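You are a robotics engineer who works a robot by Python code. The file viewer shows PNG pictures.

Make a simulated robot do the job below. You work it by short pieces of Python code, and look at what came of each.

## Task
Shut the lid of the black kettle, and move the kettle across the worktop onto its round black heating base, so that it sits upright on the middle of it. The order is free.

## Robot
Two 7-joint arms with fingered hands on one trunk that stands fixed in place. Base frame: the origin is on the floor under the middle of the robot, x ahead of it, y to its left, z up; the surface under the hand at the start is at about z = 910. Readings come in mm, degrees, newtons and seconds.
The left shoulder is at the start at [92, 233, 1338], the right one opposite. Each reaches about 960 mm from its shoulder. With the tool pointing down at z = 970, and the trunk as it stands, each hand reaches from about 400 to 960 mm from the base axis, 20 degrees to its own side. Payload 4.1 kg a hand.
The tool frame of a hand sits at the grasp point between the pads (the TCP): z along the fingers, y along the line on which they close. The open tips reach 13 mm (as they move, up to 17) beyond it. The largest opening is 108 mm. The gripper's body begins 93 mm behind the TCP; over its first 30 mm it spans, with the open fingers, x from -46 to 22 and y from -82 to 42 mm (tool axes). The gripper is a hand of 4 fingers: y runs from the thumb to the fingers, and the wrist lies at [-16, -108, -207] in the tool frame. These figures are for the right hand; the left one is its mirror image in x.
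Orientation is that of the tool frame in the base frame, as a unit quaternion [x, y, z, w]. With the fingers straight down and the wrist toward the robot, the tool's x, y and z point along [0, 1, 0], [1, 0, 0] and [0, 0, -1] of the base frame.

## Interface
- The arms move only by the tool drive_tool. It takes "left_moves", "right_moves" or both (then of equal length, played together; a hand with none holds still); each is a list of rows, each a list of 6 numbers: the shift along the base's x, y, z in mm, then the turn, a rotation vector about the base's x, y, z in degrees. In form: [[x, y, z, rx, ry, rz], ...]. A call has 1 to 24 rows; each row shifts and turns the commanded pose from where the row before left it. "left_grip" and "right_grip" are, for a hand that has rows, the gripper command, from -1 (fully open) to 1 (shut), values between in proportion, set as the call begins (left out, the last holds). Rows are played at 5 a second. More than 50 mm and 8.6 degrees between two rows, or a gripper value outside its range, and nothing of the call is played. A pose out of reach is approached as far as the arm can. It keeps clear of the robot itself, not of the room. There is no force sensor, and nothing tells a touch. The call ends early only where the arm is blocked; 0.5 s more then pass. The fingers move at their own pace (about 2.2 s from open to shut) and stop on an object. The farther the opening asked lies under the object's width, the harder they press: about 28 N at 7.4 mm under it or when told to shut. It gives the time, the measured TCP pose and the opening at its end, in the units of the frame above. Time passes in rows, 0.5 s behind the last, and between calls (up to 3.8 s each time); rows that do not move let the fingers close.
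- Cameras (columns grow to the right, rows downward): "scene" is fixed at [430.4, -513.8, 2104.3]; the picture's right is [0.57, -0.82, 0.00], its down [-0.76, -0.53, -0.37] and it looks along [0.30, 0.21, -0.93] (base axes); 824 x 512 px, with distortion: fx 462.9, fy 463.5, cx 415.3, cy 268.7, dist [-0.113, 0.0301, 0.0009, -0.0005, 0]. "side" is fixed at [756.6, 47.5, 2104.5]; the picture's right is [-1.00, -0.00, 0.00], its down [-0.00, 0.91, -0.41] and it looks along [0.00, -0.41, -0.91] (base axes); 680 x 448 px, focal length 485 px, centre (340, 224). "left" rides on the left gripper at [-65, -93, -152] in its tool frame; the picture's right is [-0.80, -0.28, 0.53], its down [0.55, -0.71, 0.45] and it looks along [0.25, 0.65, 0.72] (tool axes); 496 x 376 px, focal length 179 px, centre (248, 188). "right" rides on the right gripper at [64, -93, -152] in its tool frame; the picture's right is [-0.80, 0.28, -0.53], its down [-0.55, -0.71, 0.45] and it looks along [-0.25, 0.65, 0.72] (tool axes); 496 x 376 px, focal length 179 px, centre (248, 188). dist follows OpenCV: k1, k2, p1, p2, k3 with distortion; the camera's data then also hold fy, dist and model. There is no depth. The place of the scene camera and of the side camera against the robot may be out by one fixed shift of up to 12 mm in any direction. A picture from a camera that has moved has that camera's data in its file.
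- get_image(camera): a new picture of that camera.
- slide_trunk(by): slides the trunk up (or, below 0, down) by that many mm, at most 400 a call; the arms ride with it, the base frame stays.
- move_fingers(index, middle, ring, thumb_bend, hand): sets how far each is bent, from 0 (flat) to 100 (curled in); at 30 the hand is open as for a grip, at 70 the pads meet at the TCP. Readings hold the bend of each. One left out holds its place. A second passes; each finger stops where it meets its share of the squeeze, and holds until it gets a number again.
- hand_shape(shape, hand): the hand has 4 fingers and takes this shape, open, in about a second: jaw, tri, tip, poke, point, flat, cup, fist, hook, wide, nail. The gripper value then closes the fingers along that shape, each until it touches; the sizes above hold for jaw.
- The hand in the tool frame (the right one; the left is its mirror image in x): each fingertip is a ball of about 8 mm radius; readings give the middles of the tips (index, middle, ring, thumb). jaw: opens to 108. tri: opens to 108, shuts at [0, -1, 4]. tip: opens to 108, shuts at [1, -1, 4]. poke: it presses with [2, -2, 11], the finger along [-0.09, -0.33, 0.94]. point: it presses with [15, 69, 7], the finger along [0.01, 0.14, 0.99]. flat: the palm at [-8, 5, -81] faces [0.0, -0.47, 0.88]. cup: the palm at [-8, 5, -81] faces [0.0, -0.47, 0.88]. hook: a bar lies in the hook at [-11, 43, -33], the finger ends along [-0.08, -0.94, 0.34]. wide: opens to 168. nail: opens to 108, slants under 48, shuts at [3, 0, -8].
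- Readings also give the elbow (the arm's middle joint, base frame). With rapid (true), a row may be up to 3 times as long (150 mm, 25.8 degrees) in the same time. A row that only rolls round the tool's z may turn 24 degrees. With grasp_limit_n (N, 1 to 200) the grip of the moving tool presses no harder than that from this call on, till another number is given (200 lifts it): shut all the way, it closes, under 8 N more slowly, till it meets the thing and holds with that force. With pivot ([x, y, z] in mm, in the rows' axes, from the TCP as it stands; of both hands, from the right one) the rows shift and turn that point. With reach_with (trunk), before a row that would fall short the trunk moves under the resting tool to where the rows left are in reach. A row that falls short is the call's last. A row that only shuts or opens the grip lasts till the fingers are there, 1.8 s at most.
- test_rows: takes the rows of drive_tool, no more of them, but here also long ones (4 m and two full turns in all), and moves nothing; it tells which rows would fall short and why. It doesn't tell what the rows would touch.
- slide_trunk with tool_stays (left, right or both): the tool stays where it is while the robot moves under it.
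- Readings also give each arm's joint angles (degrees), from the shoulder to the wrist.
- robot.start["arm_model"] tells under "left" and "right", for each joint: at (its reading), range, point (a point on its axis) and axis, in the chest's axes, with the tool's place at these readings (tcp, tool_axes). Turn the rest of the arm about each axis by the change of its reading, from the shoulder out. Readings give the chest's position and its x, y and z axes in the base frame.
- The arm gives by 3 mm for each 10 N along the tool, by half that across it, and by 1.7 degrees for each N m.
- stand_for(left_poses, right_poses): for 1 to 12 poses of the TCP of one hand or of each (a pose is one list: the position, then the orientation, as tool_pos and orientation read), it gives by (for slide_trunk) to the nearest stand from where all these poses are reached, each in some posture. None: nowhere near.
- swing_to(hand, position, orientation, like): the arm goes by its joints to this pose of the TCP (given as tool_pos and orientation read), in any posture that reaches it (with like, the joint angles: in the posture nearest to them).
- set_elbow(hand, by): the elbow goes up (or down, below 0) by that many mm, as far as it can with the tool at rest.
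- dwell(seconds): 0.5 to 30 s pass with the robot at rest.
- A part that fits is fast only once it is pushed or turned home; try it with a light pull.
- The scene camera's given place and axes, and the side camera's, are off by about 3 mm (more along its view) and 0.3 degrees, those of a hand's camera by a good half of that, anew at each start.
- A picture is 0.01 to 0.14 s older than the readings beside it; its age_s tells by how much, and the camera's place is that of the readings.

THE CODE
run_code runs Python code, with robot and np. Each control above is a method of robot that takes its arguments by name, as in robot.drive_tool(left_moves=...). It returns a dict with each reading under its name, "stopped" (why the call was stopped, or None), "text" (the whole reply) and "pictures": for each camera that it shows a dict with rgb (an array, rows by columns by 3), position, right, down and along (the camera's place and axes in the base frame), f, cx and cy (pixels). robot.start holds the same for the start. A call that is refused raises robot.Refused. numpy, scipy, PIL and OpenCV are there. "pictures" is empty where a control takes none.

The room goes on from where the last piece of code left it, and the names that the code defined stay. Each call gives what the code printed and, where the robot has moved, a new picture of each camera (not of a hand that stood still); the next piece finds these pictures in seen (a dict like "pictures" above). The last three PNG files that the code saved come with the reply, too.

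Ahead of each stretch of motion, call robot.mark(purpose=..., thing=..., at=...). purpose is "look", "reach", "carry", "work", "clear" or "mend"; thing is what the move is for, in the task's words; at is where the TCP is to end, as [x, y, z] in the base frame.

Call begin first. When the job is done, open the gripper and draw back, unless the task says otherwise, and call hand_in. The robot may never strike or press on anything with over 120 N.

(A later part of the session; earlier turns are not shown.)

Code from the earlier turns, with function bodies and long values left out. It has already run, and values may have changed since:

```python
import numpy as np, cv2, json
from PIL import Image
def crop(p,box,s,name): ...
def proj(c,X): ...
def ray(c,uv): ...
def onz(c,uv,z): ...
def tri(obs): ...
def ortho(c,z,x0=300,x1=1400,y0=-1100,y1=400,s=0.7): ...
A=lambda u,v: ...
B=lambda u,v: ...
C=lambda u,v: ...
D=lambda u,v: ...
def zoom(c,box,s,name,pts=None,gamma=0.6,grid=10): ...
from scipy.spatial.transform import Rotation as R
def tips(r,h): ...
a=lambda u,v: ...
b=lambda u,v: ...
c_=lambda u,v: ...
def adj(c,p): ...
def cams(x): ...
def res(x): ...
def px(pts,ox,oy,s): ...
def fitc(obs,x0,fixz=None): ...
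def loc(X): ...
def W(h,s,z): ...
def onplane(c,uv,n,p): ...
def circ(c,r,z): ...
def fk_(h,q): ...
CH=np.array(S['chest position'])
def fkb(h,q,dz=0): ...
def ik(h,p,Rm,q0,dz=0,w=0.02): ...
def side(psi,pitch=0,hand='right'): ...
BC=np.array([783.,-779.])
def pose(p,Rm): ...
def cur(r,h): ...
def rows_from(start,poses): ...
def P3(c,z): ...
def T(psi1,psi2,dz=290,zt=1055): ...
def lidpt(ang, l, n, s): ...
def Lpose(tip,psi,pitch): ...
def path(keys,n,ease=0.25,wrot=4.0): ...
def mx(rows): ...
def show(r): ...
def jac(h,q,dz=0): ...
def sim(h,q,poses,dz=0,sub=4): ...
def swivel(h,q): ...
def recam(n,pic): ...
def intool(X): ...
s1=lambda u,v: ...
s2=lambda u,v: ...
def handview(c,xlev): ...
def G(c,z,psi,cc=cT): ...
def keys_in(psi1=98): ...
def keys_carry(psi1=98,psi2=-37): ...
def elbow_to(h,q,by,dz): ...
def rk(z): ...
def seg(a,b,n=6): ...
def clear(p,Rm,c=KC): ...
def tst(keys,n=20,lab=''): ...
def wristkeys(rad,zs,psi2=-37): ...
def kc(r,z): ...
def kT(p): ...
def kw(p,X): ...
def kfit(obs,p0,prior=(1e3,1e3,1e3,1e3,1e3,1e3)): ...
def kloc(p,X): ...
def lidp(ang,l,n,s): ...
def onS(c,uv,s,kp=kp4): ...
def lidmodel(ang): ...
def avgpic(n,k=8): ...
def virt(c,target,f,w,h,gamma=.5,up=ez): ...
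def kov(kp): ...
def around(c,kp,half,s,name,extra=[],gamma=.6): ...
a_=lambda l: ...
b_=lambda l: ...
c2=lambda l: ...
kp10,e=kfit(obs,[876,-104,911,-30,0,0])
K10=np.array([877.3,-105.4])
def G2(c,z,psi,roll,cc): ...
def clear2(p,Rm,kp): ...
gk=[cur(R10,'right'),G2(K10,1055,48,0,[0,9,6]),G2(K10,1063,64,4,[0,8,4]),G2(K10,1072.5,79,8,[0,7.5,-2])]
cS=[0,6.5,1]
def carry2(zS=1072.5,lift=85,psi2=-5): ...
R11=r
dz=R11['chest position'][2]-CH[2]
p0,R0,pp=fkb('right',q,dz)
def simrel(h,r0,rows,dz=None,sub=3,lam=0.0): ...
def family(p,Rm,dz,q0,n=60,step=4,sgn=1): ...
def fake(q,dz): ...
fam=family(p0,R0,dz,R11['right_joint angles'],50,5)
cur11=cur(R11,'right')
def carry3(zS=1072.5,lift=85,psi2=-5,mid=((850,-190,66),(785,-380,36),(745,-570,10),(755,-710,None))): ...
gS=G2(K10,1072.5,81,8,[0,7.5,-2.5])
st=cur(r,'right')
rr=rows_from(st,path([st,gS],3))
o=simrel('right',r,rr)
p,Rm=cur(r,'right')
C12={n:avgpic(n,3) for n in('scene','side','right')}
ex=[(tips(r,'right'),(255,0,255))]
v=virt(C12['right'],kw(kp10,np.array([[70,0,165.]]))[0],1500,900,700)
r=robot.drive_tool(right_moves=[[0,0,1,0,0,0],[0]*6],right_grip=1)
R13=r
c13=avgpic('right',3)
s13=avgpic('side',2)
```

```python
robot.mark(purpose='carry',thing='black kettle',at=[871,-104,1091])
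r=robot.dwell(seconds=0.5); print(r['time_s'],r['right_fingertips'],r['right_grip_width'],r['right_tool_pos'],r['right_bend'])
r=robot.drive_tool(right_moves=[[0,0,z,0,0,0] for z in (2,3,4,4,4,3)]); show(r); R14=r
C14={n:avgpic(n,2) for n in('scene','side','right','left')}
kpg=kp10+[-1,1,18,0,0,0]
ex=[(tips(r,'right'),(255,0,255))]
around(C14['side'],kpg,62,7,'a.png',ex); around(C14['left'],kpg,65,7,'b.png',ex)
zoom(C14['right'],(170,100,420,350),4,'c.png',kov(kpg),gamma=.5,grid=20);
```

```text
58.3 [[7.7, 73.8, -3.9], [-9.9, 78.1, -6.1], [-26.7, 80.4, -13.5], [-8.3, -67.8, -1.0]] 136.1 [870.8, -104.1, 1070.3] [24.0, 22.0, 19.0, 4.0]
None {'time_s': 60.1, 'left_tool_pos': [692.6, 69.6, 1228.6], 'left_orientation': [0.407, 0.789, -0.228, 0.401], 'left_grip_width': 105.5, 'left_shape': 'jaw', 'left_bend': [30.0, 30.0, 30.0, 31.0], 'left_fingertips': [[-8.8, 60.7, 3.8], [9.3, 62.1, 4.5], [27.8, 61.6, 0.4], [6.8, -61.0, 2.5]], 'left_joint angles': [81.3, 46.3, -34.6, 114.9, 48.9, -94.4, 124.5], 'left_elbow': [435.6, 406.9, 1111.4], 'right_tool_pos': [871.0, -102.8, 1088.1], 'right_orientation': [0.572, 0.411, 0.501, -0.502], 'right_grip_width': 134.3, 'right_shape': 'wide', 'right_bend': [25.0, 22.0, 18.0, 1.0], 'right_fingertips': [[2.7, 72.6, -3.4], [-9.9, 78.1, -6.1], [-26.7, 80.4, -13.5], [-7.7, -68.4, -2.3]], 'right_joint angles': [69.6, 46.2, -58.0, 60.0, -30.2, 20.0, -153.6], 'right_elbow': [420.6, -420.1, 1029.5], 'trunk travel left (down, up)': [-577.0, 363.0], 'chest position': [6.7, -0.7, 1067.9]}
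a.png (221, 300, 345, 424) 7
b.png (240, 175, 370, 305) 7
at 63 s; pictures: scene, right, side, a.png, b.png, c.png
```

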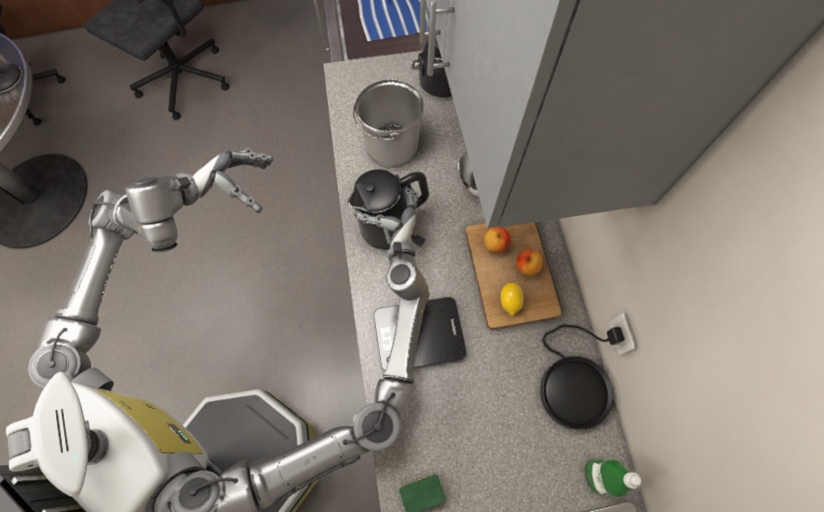

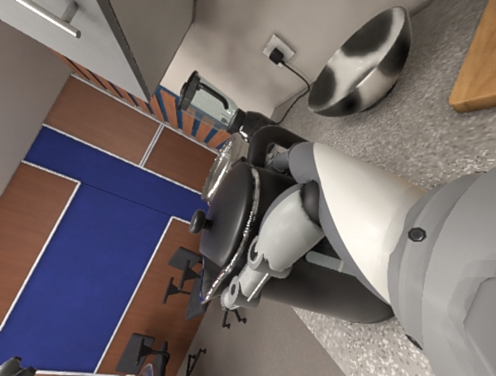

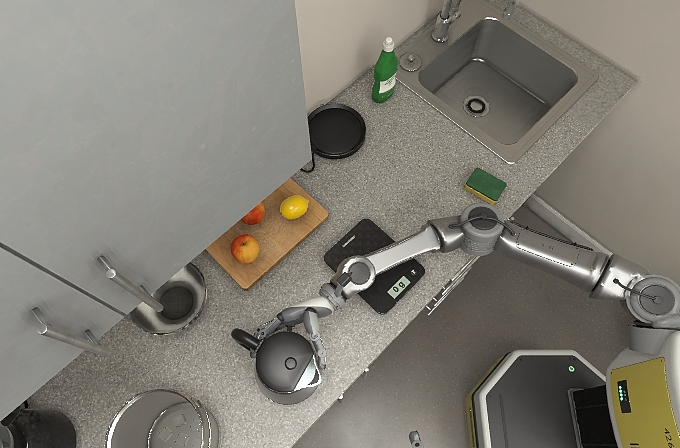

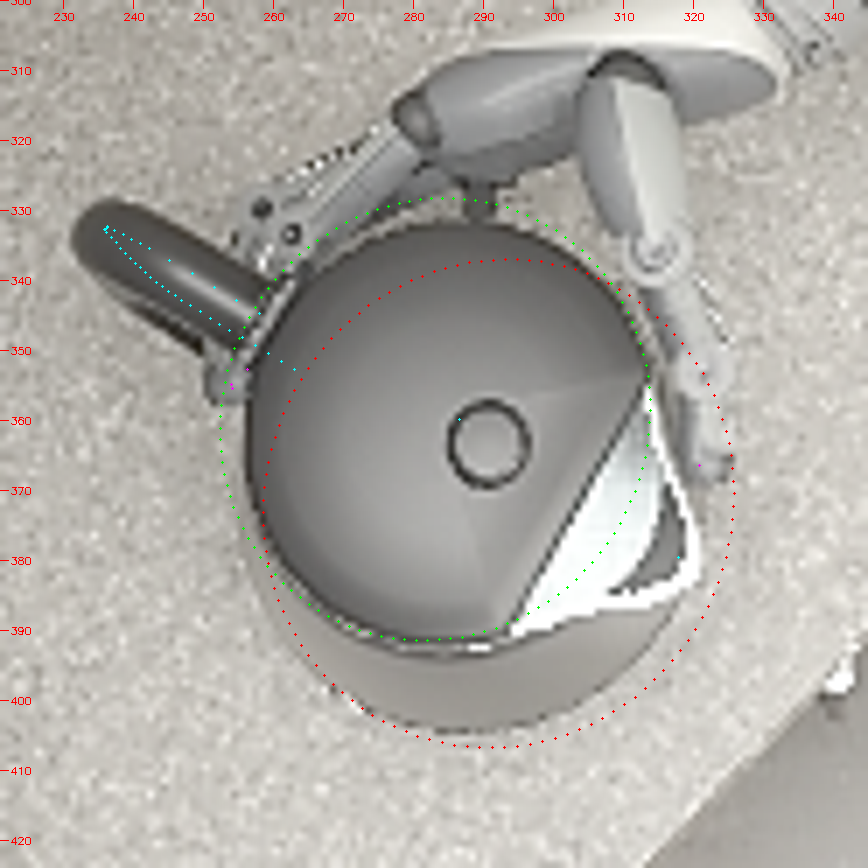

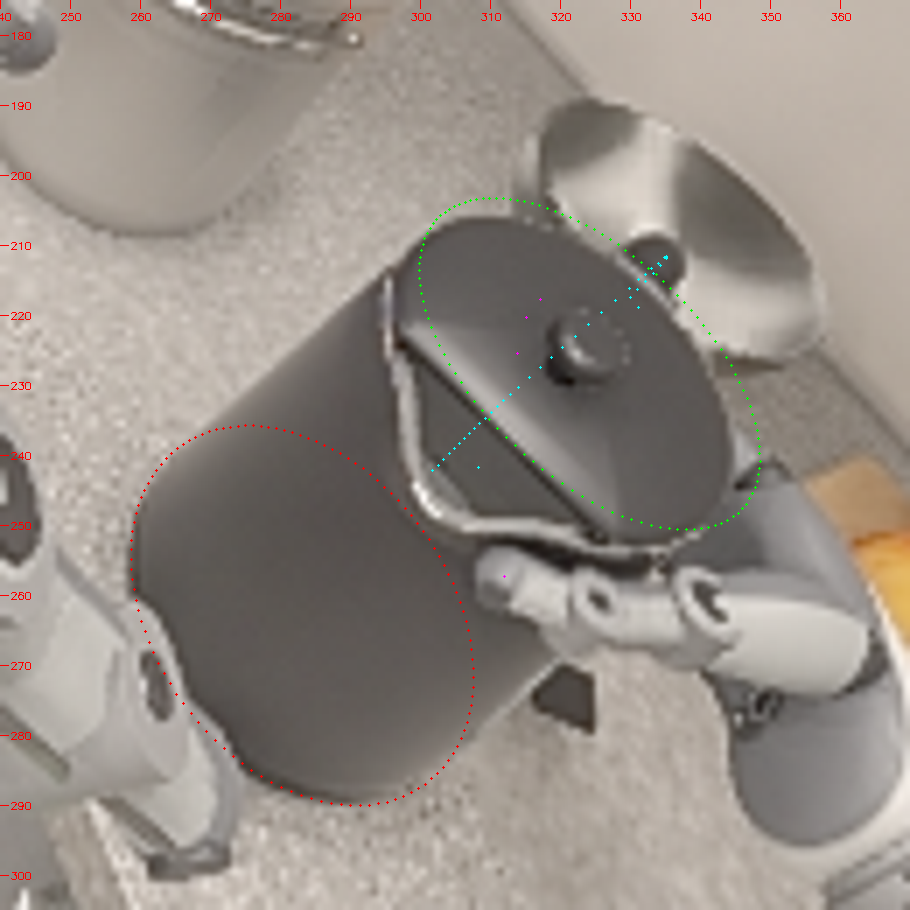

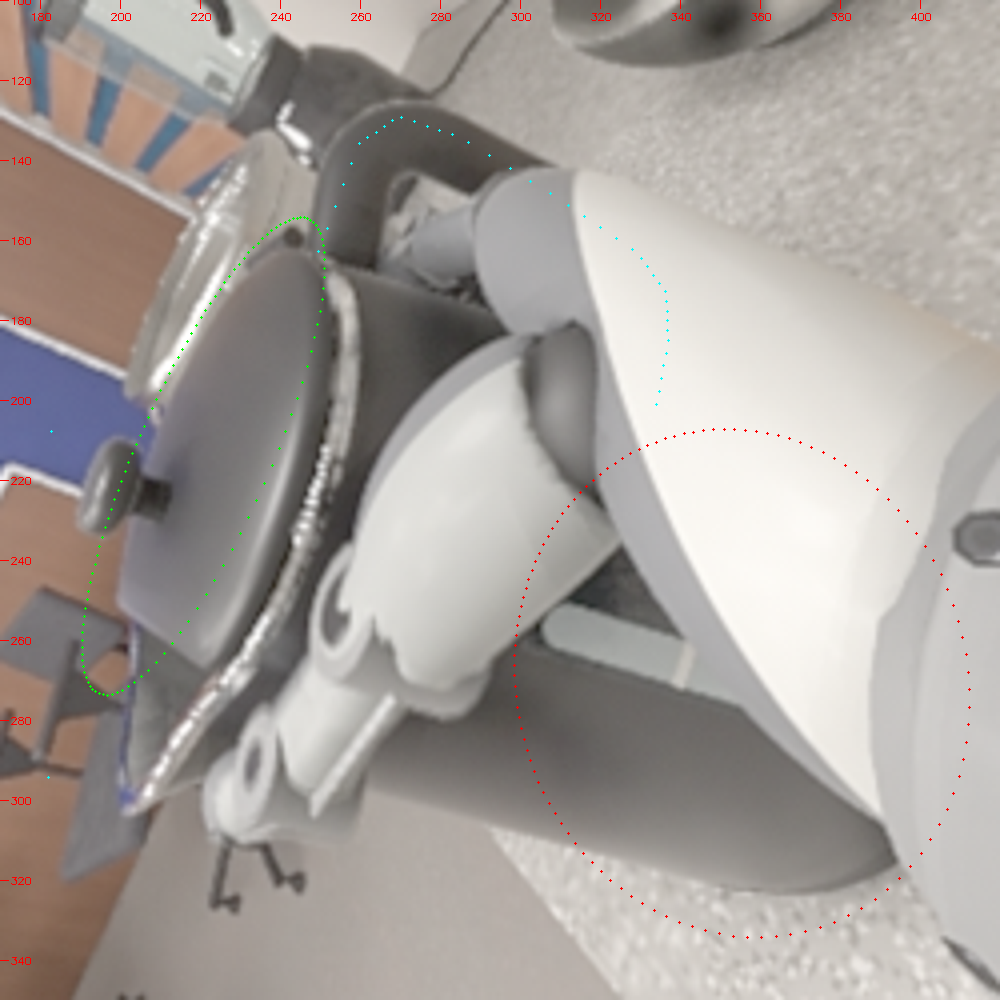

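```python
a_=lambda l:px(l,221,300,7); c2=lambda l:px(l,240,175,7); d_=lambda l:px(l,170,100,4)
obs=[(C14['side'],'knob',a_([(489,443)])),(C14['side'],'spout',a_([(697,578)])),(C14['side'],'bot',a_([(330,690),(400,725),(480,735),(570,715),(650,660)])),(C14['side'],'rim',a_([(243,450),(275,565),(350,635),(440,657)])),
(C14['left'],'knob',c2([(600,345)])),(C14['left'],'spout',c2([(428,515)])),(C14['left'],'bot',c2([(250,772),(300,797),(350,803),(130,560)])),(C14['left'],'rim',c2([(383,310),(640,560),(690,543)])),
(C14['right'],'spout',d_([(135,808)])),(C14['right'],'bot',d_([(730,888),(790,893),(860,880)])),(C14['right'],'rim',d_([(352,340),(345,430),(320,530)]))]
kp14,e=kfit(obs,[880,-106,920,-29,-3,-5]); print(kp14,e)
B_=kw(kp14,kc(76,0)); print('lowest foot',B_[B_[:,2].argmin()])
L=kloc(kp14,tips(R14,'right')); print(L,np.degrees(np.arctan2(L[:,1],L[:,0])),np.hypot(L[:,0],L[:,1])-rk(L[:,2]+912))
p,Rm=cur(R14,'right'); print('axis in tool',[(Rm.T@(kw(kp14,np.array([[0,0,z]]))[0]-p)).round(1).tolist() for z in(120.,165.)])
print(np.degrees(R.from_matrix(Rm@cur(R13,'right')[1].T).as_rotvec()))
zoom(C14['right'],(170,100,420,350),4,'a.png',kov(kp14),gamma=.5,grid=20); around(C14['scene'],kp14,58,8,'b.png',ex)
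Image.fromarray(virt(C14['left'],kw(kp14,np.array([[-55,-35,160.]]))[0],3000,1000,800,gamma=.6)['rgb']).save('c.png')
```

```text
[ 887.5 -109.4  918.1  -28.6   -2.6   -4.5] 0.7907408144739985
lowest foot [822.4 -70.8 911.2]
[[ 65.8  18.2 155.6]
 [ 68.6  16.9 141.9]
 [ 69.1   9.9 124.8]
 [-65.7 -27.7 180.1]] [  15.5   13.8    8.2 -157.1] [ 4.9  6.   3.5 10.3]
axis in tool [[-48.6, 15.3, -0.3], [-5.1, 4.3, 1.5]]
[0.4 1.  0.1]
b.png (326, 146, 442, 262) 8
at 63 s; pictures: a.png, b.png, c.png
```

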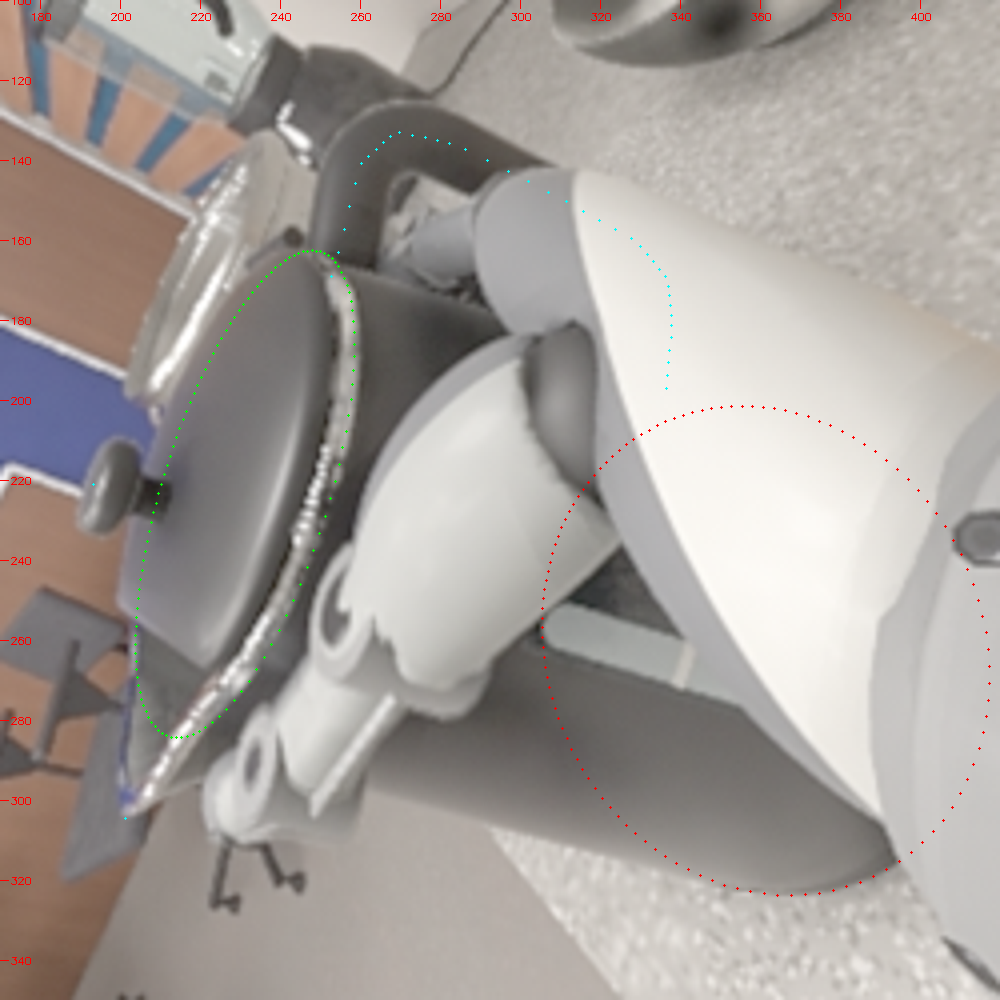

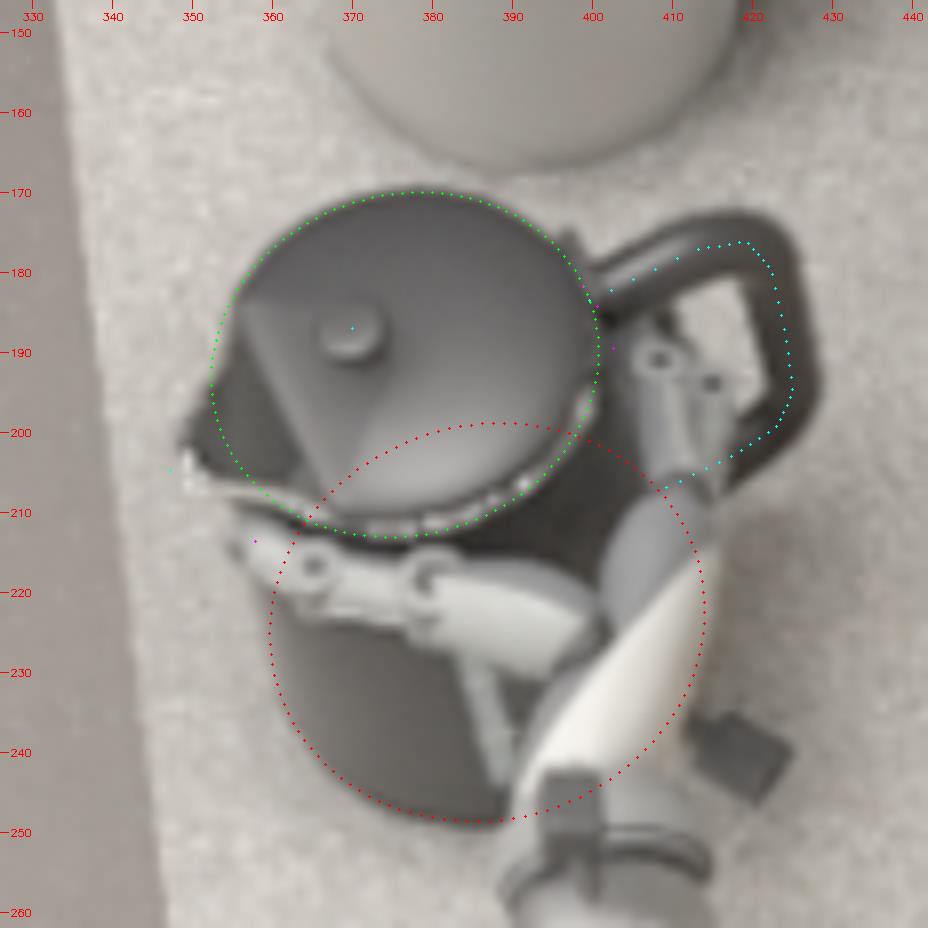

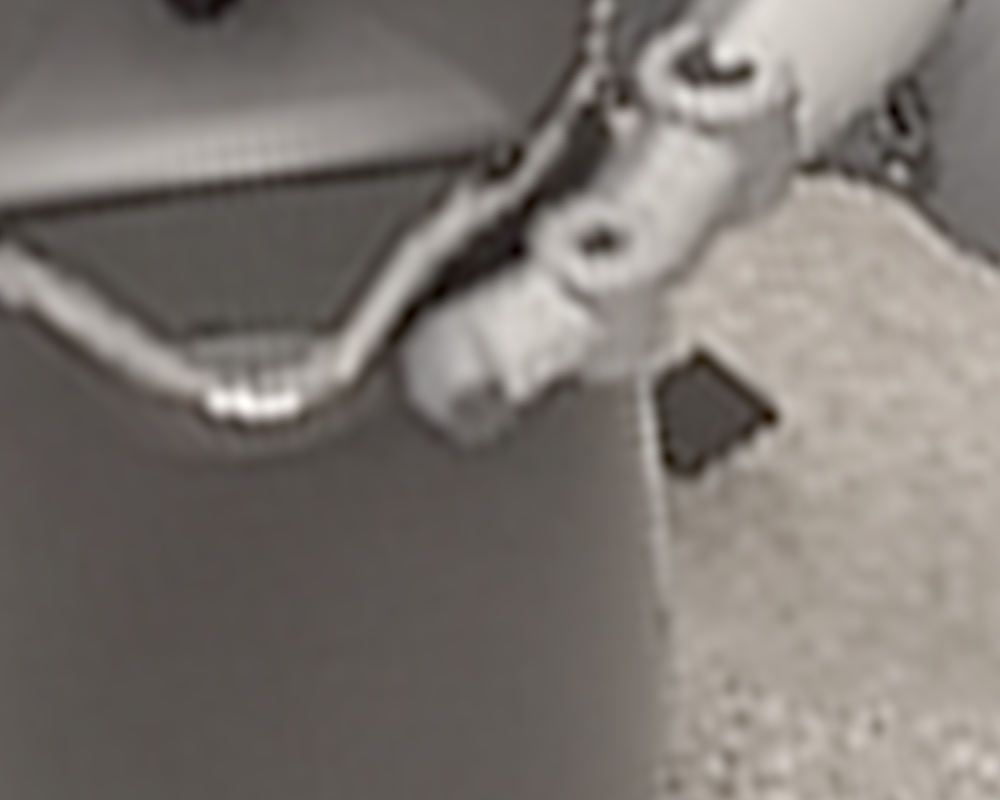

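```python
robot.mark(purpose='carry',thing='black kettle',at=[871,-103,1100])
r=robot.drive_tool(right_moves=[[0,0,z,0,0,0] for z in (2,3,3,3,1)]); show(r); R15=r
print(np.degrees(R.from_matrix(cur(r,'right')[1]@cur(R13,'right')[1].T).as_rotvec()))
C15={n:avgpic(n,2) for n in('right','scene','side','left')}
kpg=kp14+[0,0,11,0,0,0]
ex=[(tips(r,'right'),(255,0,255))]
around(C15['side'],kpg,62,7,'a.png',ex); around(C15['left'],kpg,65,7,'b.png',ex)
zoom(C15['right'],(170,100,420,350),4,'c.png',kov(kpg),gamma=.5,grid=20);
```

```text
None {'time_s': 64.6, 'left_tool_pos': [692.6, 69.7, 1228.4], 'left_orientation': [0.407, 0.789, -0.228, 0.401], 'left_grip_width': 105.5, 'left_shape': 'jaw', 'left_bend': [30.0, 30.0, 30.0, 31.0], 'left_fingertips': [[-8.8, 60.7, 3.8], [9.3, 62.1, 4.5], [27.8, 61.6, 0.4], [6.8, -61.0, 2.5]], 'left_joint angles': [81.3, 46.3, -34.6, 115.0, 48.9, -94.4, 124.5], 'left_elbow': [435.6, 406.9, 1111.4], 'right_tool_pos': [870.5, -103.6, 1100.2], 'right_orientation': [0.572, 0.41, 0.502, -0.503], 'right_grip_width': 131.9, 'right_shape': 'wide', 'right_bend': [25.0, 22.0, 18.0, 1.0], 'right_fingertips': [[2.1, 71.2, -3.1], [-9.9, 78.1, -6.1], [-26.8, 81.9, -14.1], [-8.0, -69.0, -2.9]], 'right_joint angles': [70.9, 46.9, -58.7, 60.1, -30.5, 20.2, -152.1], 'right_elbow': [423.3, -423.4, 1037.3], 'trunk travel left (down, up)': [-577.0, 363.0], 'chest position': [6.8, -0.8, 1067.9]}
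[0.6 1.  0. ]
a.png (220, 300, 344, 424) 7
b.png (240, 174, 370, 304) 7
at 65 s; pictures: scene, right, side, a.png, b.png, c.png
```

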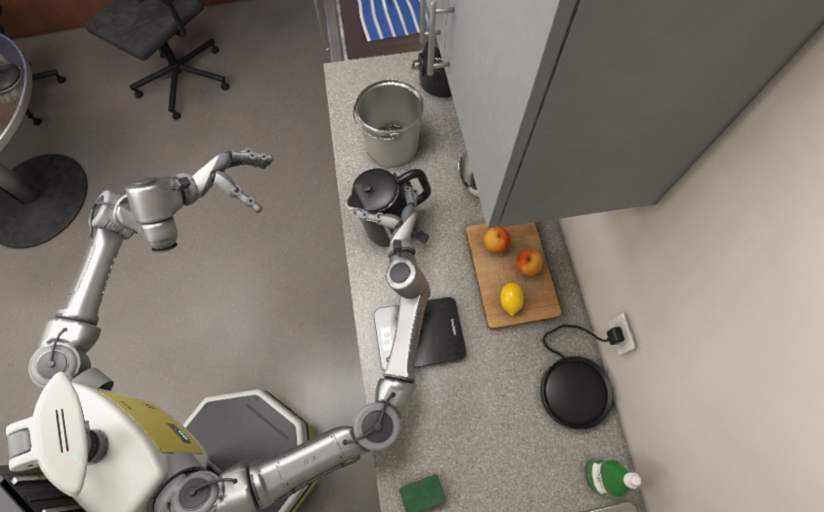

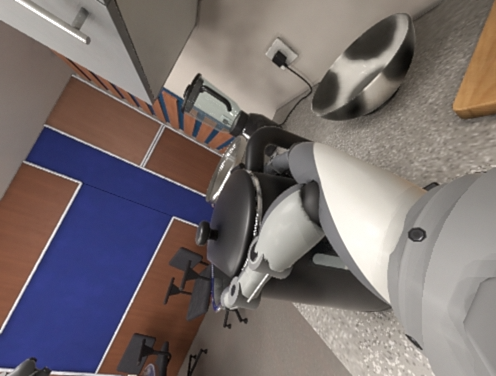

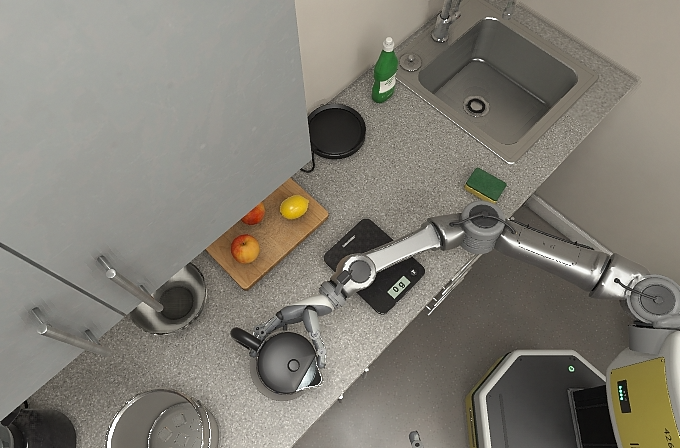

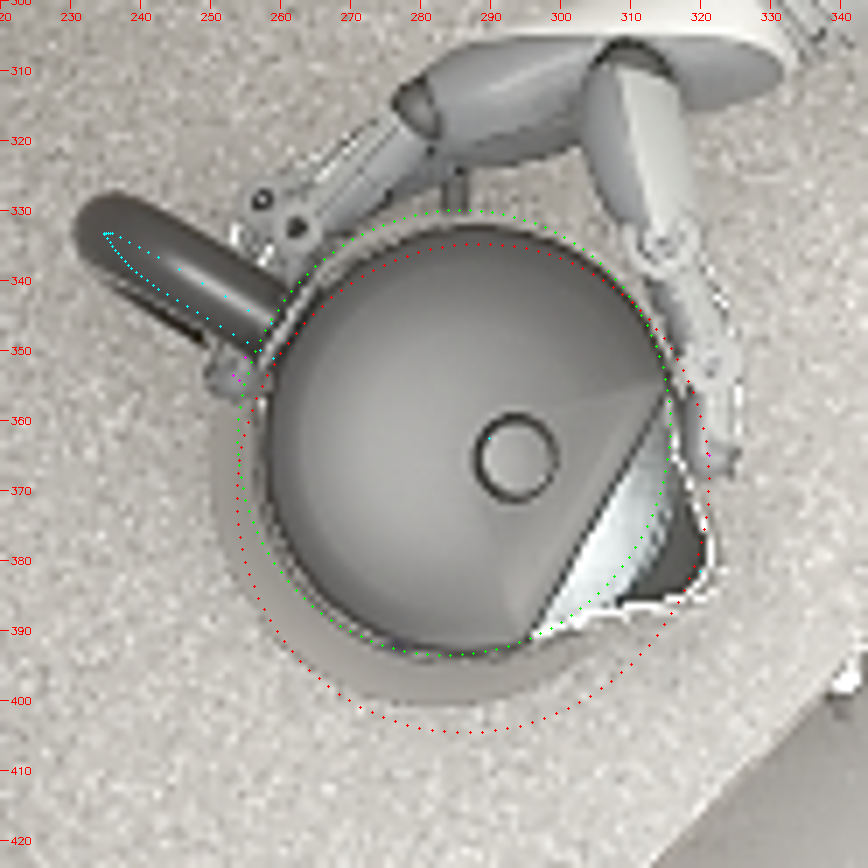

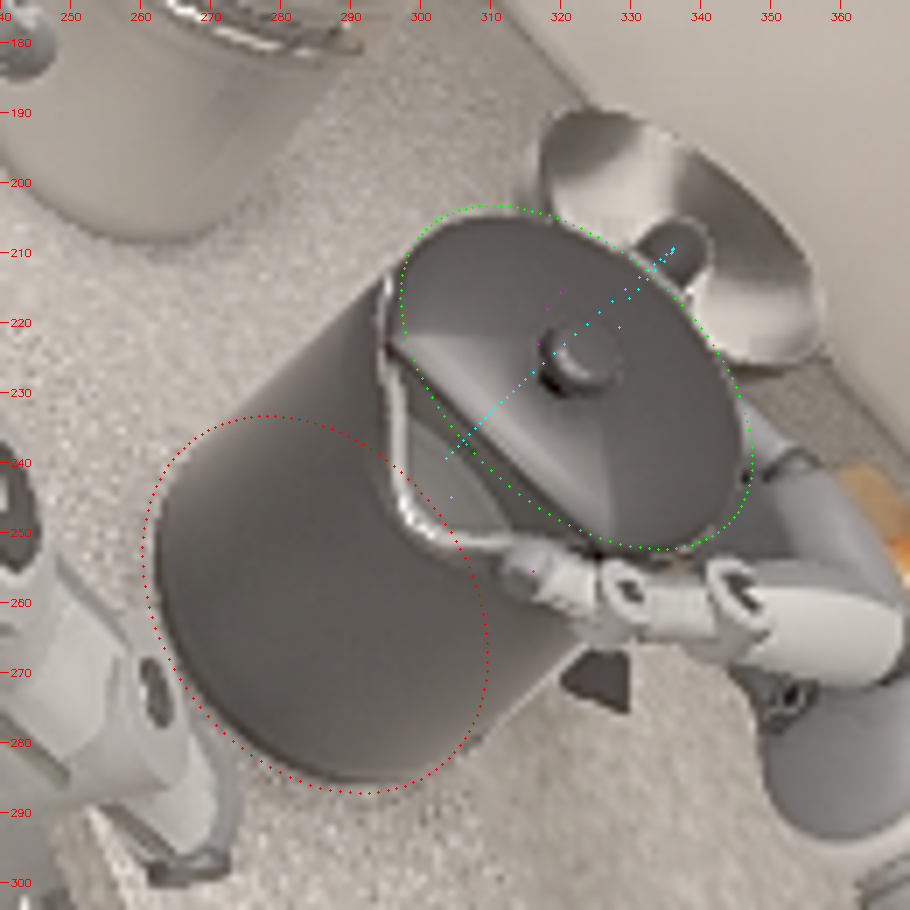

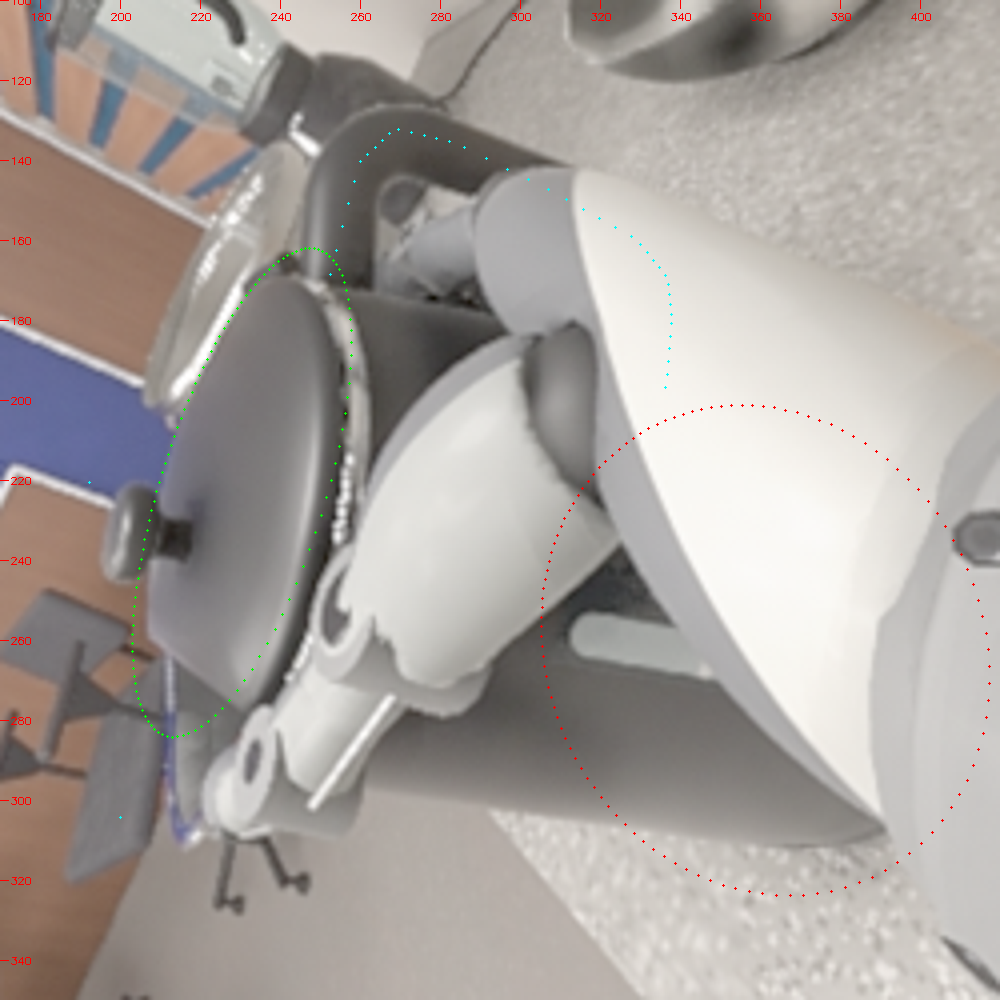

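```python
a_=lambda l:px(l,220,300,7); c2=lambda l:px(l,240,174,7); d_=lambda l:px(l,170,100,4)
obs=[(C15['side'],'knob',a_([(516,457)])),(C15['side'],'spout',a_([(712,585)])),(C15['side'],'bot',a_([(210,470),(240,590),(320,670),(430,707),(530,695)])),(C15['side'],'rim',a_([(256,450),(285,560),(350,630)])),
(C15['left'],'knob',c2([(592,352)])),(C15['left'],'spout',c2([(412,525)])),(C15['left'],'bot',c2([(155,570),(175,660),(240,740),(330,780),(400,780)])),(C15['left'],'rim',c2([(378,310)])),
(C15['right'],'spout',d_([(183,842)])),(C15['right'],'bot',d_([(780,843),(850,843)])),(C15['right'],'rim',d_([(362,360),(368,430),(352,530)]))]
kp15,e=kfit(obs,[895,-113,924,-29,-5,-9]); print(kp15,e)
B_=kw(kp15,kc(76,0)); piv=B_[B_[:,2].argmin()]; print('lowest foot',piv)
L=kloc(kp15,tips(R15,'right')); print(L)
# settle about the pivot, carrying the index contact along
tilt=np.array([kp15[4],kp15[5],0]); idx=tips(R15,'right')[0]
for f in (.25,.5,.75,1):
    Rr=R.from_rotvec(np.radians(-tilt*f)).as_matrix(); print(f,piv+Rr@(idx-piv)-idx,piv+Rr@(kp15[:3]-piv), piv+Rr@(kw(kp15,np.array([[0,0,150.]]))[0]-piv))
print(R13['right_tool_pos'],R15['right_tool_pos'])
```

```text
[ 899.3 -118.4  923.7  -29.2   -6.    -9.1] 0.5494639819145447
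lowest foot [836.8 -77.6 909.4]
[[ 65.8  17.9 157.6]
 [ 68.7  17.  143.7]
 [ 69.   10.2 125.9]
 [-61.1 -30.1 194.4]]
0.25 [ 7.  -4.7 -5.3] [ 899.8 -118.8  920.2] [ 882.  -107.1 1068.7]
0.5 [ 13.9  -9.2 -11. ] [ 900.1 -119.   916.6] [ 888.3 -111.2 1066. ]
0.75 [ 20.5 -13.5 -17.1] [ 900.3 -119.1  913. ] [ 894.4 -115.2 1062.9]
1 [ 26.8 -17.7 -23.6] [ 900.4 -119.2  909.4] [ 900.4 -119.2 1059.4]
[870.8, -104.1, 1070.3] [870.5, -103.6, 1100.2]
at 65 s; pictures: none, as the robot has not moved
```

```python
rr=[[2.5,-1.5,-2.5,0,0,0],[4,-2.5,-4.5,0,0,0],[5,-3,-5.5,0,0,0],[4.5,-3,-5.5,0,0,0],[4,-2.5,-5.5,0,0,0],[2.5,-1.5,-4.5,0,0,0],[1.5,-1,-3,0,0,0]]
o=simrel('right',R15,rr); print(o[-1]); t=robot.test_rows(right_moves=rr); print(t['text'][:200])
if o[-1][1][2]>1008 and 'every row is in reach' in t['text']:
    robot.mark(purpose='mend',thing='black kettle',at=[895,-119,1070])
    r=robot.drive_tool(right_moves=rr); show(r); R16=r
    C16={n:avgpic(n,2) for n in('right','scene','side')}
    kpg=np.array([900,-119,911.5,-29.2,0,0]); ex=[(tips(r,'right'),(255,0,255))]
    around(C16['side'],kpg,62,7,'a.png',ex); around(C16['scene'],kpg,58,8,'b.png',ex)
    zoom(C16['right'],(170,100,420,350),4,'c.png',kov(kpg),gamma=.5,grid=20);
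```

```text
(array([  68.9,   42.1,  -55.1,   51.1,  -28.2,   25.4, -159.9]), array([ 431.2, -398.9, 1015.1]))
every row is in reach
right fingertips at the last pose, as now bent (base frame): [[962.0, -131.0, 1065.0], [967.0, -135.0, 1052.0], [969.0, -143.0, 1034.0], [828.0, -109.0, 1073.0]]
None {'time_s': 66.6, 'left_tool_pos': [690.7, 69.4, 1228.5], 'left_orientation': [0.407, 0.788, -0.227, 0.401], 'left_grip_width': 105.5, 'left_shape': 'jaw', 'left_bend': [30.0, 30.0, 30.0, 31.0], 'left_fingertips': [[-8.8, 60.7, 3.8], [9.3, 62.1, 4.5], [27.8, 61.6, 0.4], [6.8, -61.0, 2.5]], 'left_joint angles': [81.2, 46.3, -34.7, 114.8, 48.8, -94.2, 124.4], 'left_elbow': [434.2, 404.8, 1110.0], 'right_tool_pos': [894.3, -119.1, 1075.6], 'right_orientation': [0.571, 0.409, 0.501, -0.506], 'right_grip_width': 122.3, 'right_shape': 'wide', 'right_bend': [29.0, 27.0, 23.0, 37.0], 'right_fingertips': [[4.0, 66.7, 0.3], [-8.9, 68.7, -2.3], [-26.9, 75.6, -9.7], [-6.7, -62.0, -0.4]], 'right_joint angles': [69.3, 41.8, -54.9, 50.0, -28.4, 26.2, -159.4], 'right_elbow': [433.4, -397.3, 1018.2], 'trunk travel left (down, up)': [-577.0, 363.0], 'chest position': [4.4, -0.7, 1067.4]}
a.png (211, 294, 335, 418) 7
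b.png (336, 145, 452, 261) 8
at 67 s; pictures: scene, right, side, a.png, b.png, c.png
```

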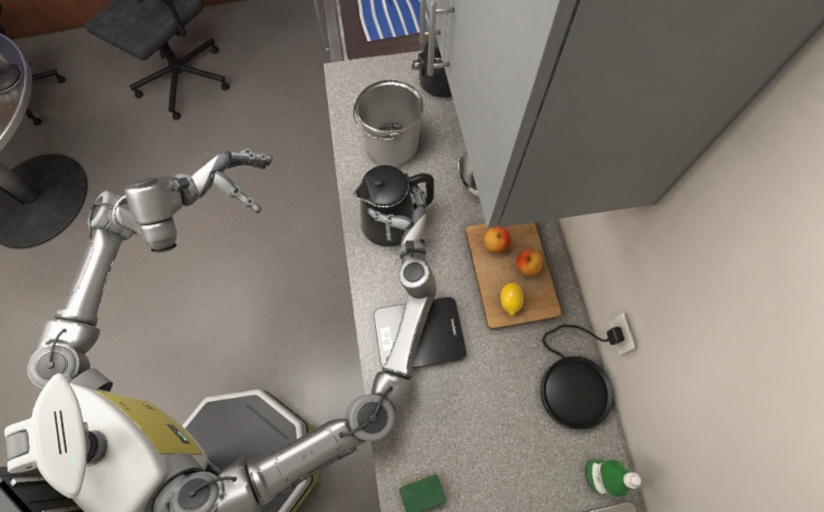

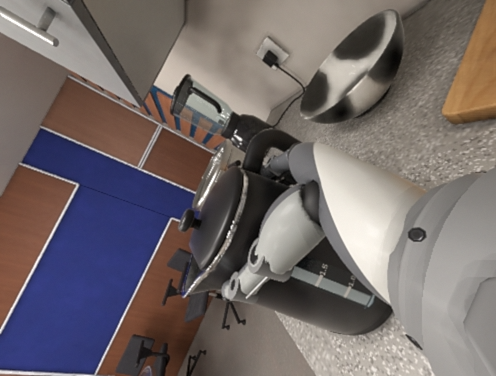

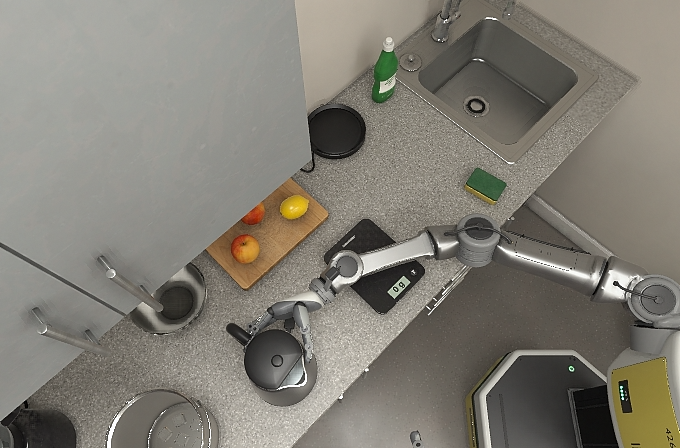

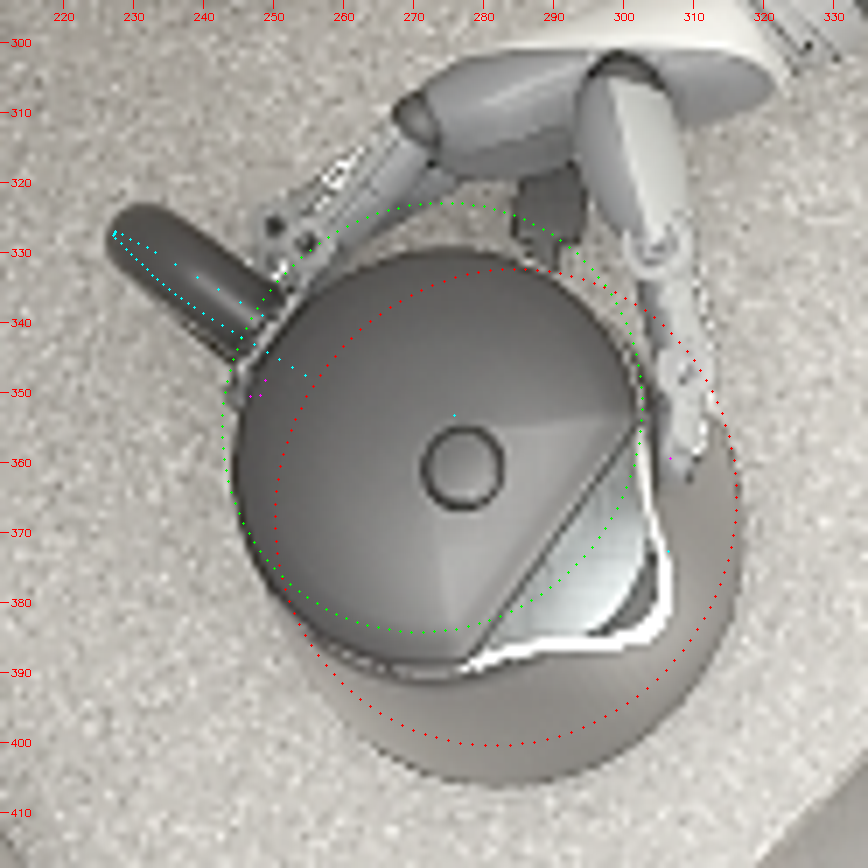

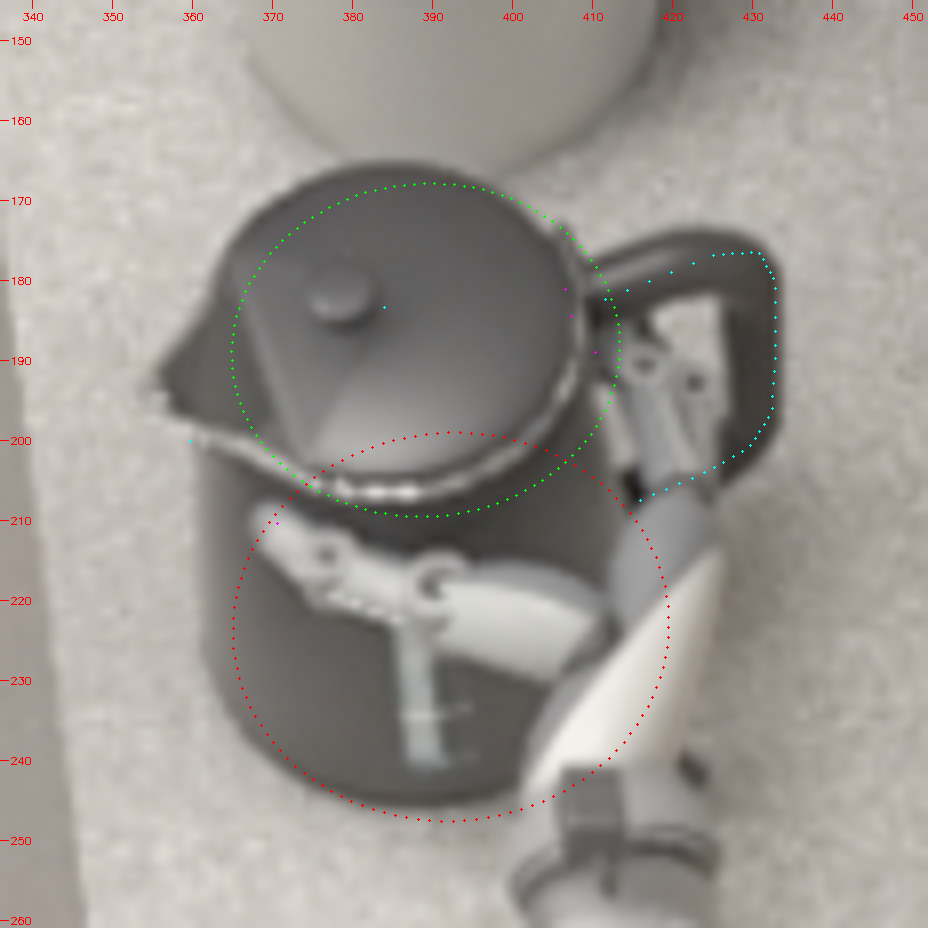

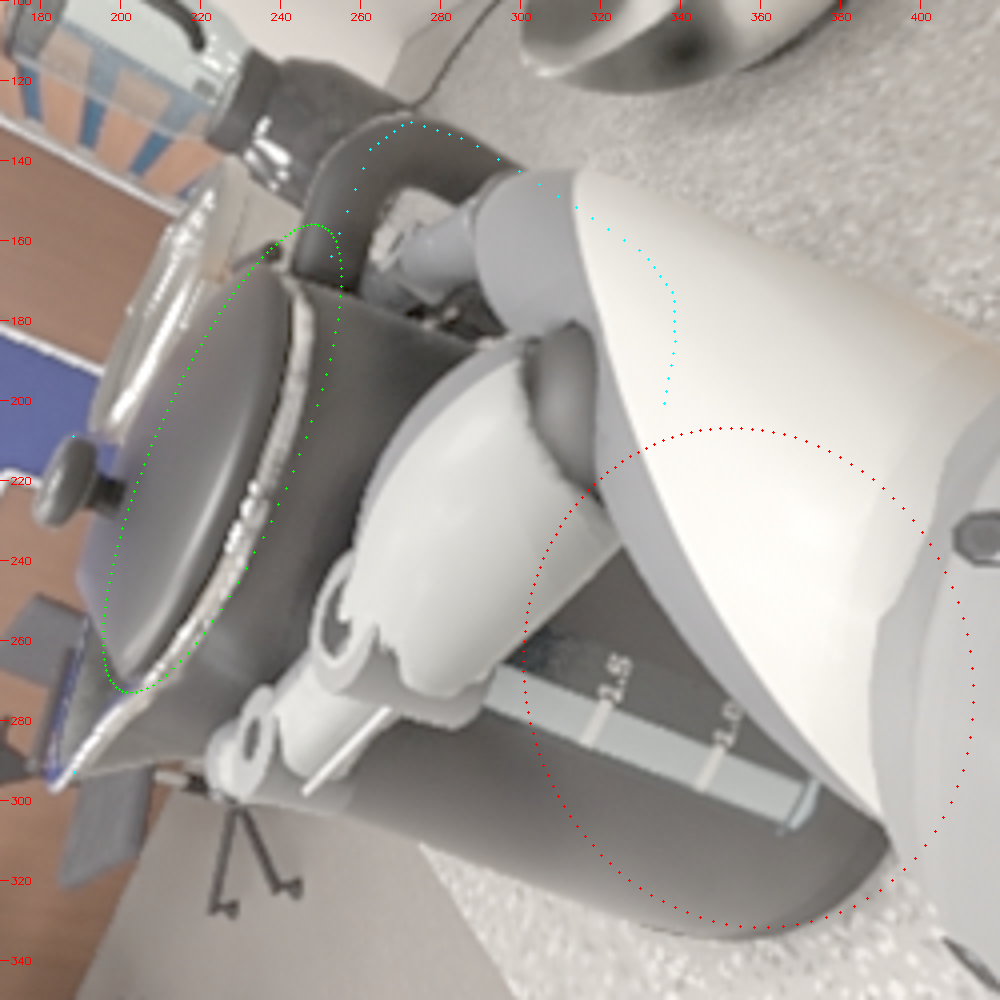

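```python
a_=lambda l:px(l,211,294,7); b_=lambda l:px(l,336,145,8); d_=lambda l:px(l,170,100,4)
obs=[(C16['side'],'knob',a_([(462,467)])),(C16['side'],'spout',a_([(660,640)])),(C16['side'],'bot',a_([(330,700),(410,768),(500,787),(600,768),(690,700),(742,560)])),(C16['side'],'rim',a_([(230,480),(262,595),(330,658),(420,683)])),
(C16['scene'],'knob',b_([(342,290)])),(C16['scene'],'bot',b_([(205,660),(250,740),(330,795),(410,808),(480,800)])),(C16['scene'],'rim',b_([(380,503),(470,488),(550,435)])),
(C16['right'],'spout',d_([(52,790)])),(C16['right'],'bot',d_([(680,935),(760,940),(840,915),(880,880)])),(C16['right'],'rim',d_([(313,330),(300,430),(265,530)]))]
kp16,e=kfit(obs,[898,-106,911,-37,0,0]); print(kp16,e)
p,Rm=cur(R16,'right'); print('axis in tool',Rm.T@(kw(kp16,np.array([[0,0,150.]]))[0]-p))
K16=kp16[:2].copy()
seat=G2(K16,1068,81,8,[0,7.5,-2.5]); print(seat[0],clear2(*seat,np.r_[K16,911.5,kp16[3],0,0]))
cT2=[0,6.5,1]
tk2=[G2(K16,1068,81,8,cT2),G2(K16+[-4,-3],1068,58,8,cT2),G2(K16+[-12,-10],1068,30,8,cT2),G2(K16+[-20,-18],1068,2,8,cT2)]
rs=rows_from(cur(R16,'right'),path([cur(R16,'right'),seat],4)); rt=rows_from(tk2[0],path(tk2,18,.25)); print(mx(rt))
o=simrel('right',R16,rs+rt)
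for j in list(range(3,22,2)): print(j,*o[j],'edge',round((o[j][1][0]-o[j][1][1]-818)/1.414))
print(robot.test_rows(right_moves=rs+rt)['text'][:300])
```

```text
[ 897.  -106.3  909.1  -36.6   -0.2   -0.3] 0.5298971085513836
axis in tool [-16.5   2.6  13.3]
[ 890.  -102.7 1068. ] [4.3 3.8 2.9 6.8]
(np.float64(1.6), np.float64(5.4))
3 [  68.5   41.   -54.5   51.9  -29.5   23.8 -160.8] [ 432.8 -393.1 1009.2] edge 6
5 [  68.2   42.8  -56.5   56.4  -31.4   17.3 -156.8] [ 428.1 -404.  1011.7] edge 10
7 [  71.9   48.2  -68.1   66.   -33.8    0.3 -144.6] [ 420.8 -426.4 1041.4] edge 21
9 [  83.2   52.3  -90.2   76.3  -22.8  -21.4 -138.8] [ 421.  -429.6 1105.7] edge 23
11 [  89.3   51.2  -99.4   84.1   -9.2  -39.7 -143.3] [ 426.6 -414.6 1135.2] edge 16
13 [  92.    48.2 -101.9   88.1    0.3  -55.7 -146.7] [ 436.2 -392.9 1145.1] edge 8
15 [  93.5   43.8 -102.2   88.7    7.9  -69.9 -148.5] [ 447.9 -364.4 1146.7] edge -4
17 [  94.3   38.6 -101.5   86.1   14.5  -82.2 -149.4] [ 459.2 -330.6 1143.4] edge -20
19 [  94.8   33.6 -100.7   81.6   19.5  -91.1 -149.8] [ 467.2 -298.5 1137.5] edge -37
21 [  94.9   31.5 -100.4   79.2   21.4  -94.2 -150. ] [ 469.8 -285.  1134.6] edge -45
every row is in reach
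right fingertips at the last pose, as now bent (base frame): [[879.0, -179.0, 1062.0], [876.0, -181.0, 1049.0], [869.0, -185.0, 1030.0], [873.0, -51.0, 1064.0]]
at 67 s; pictures: scene, side
```

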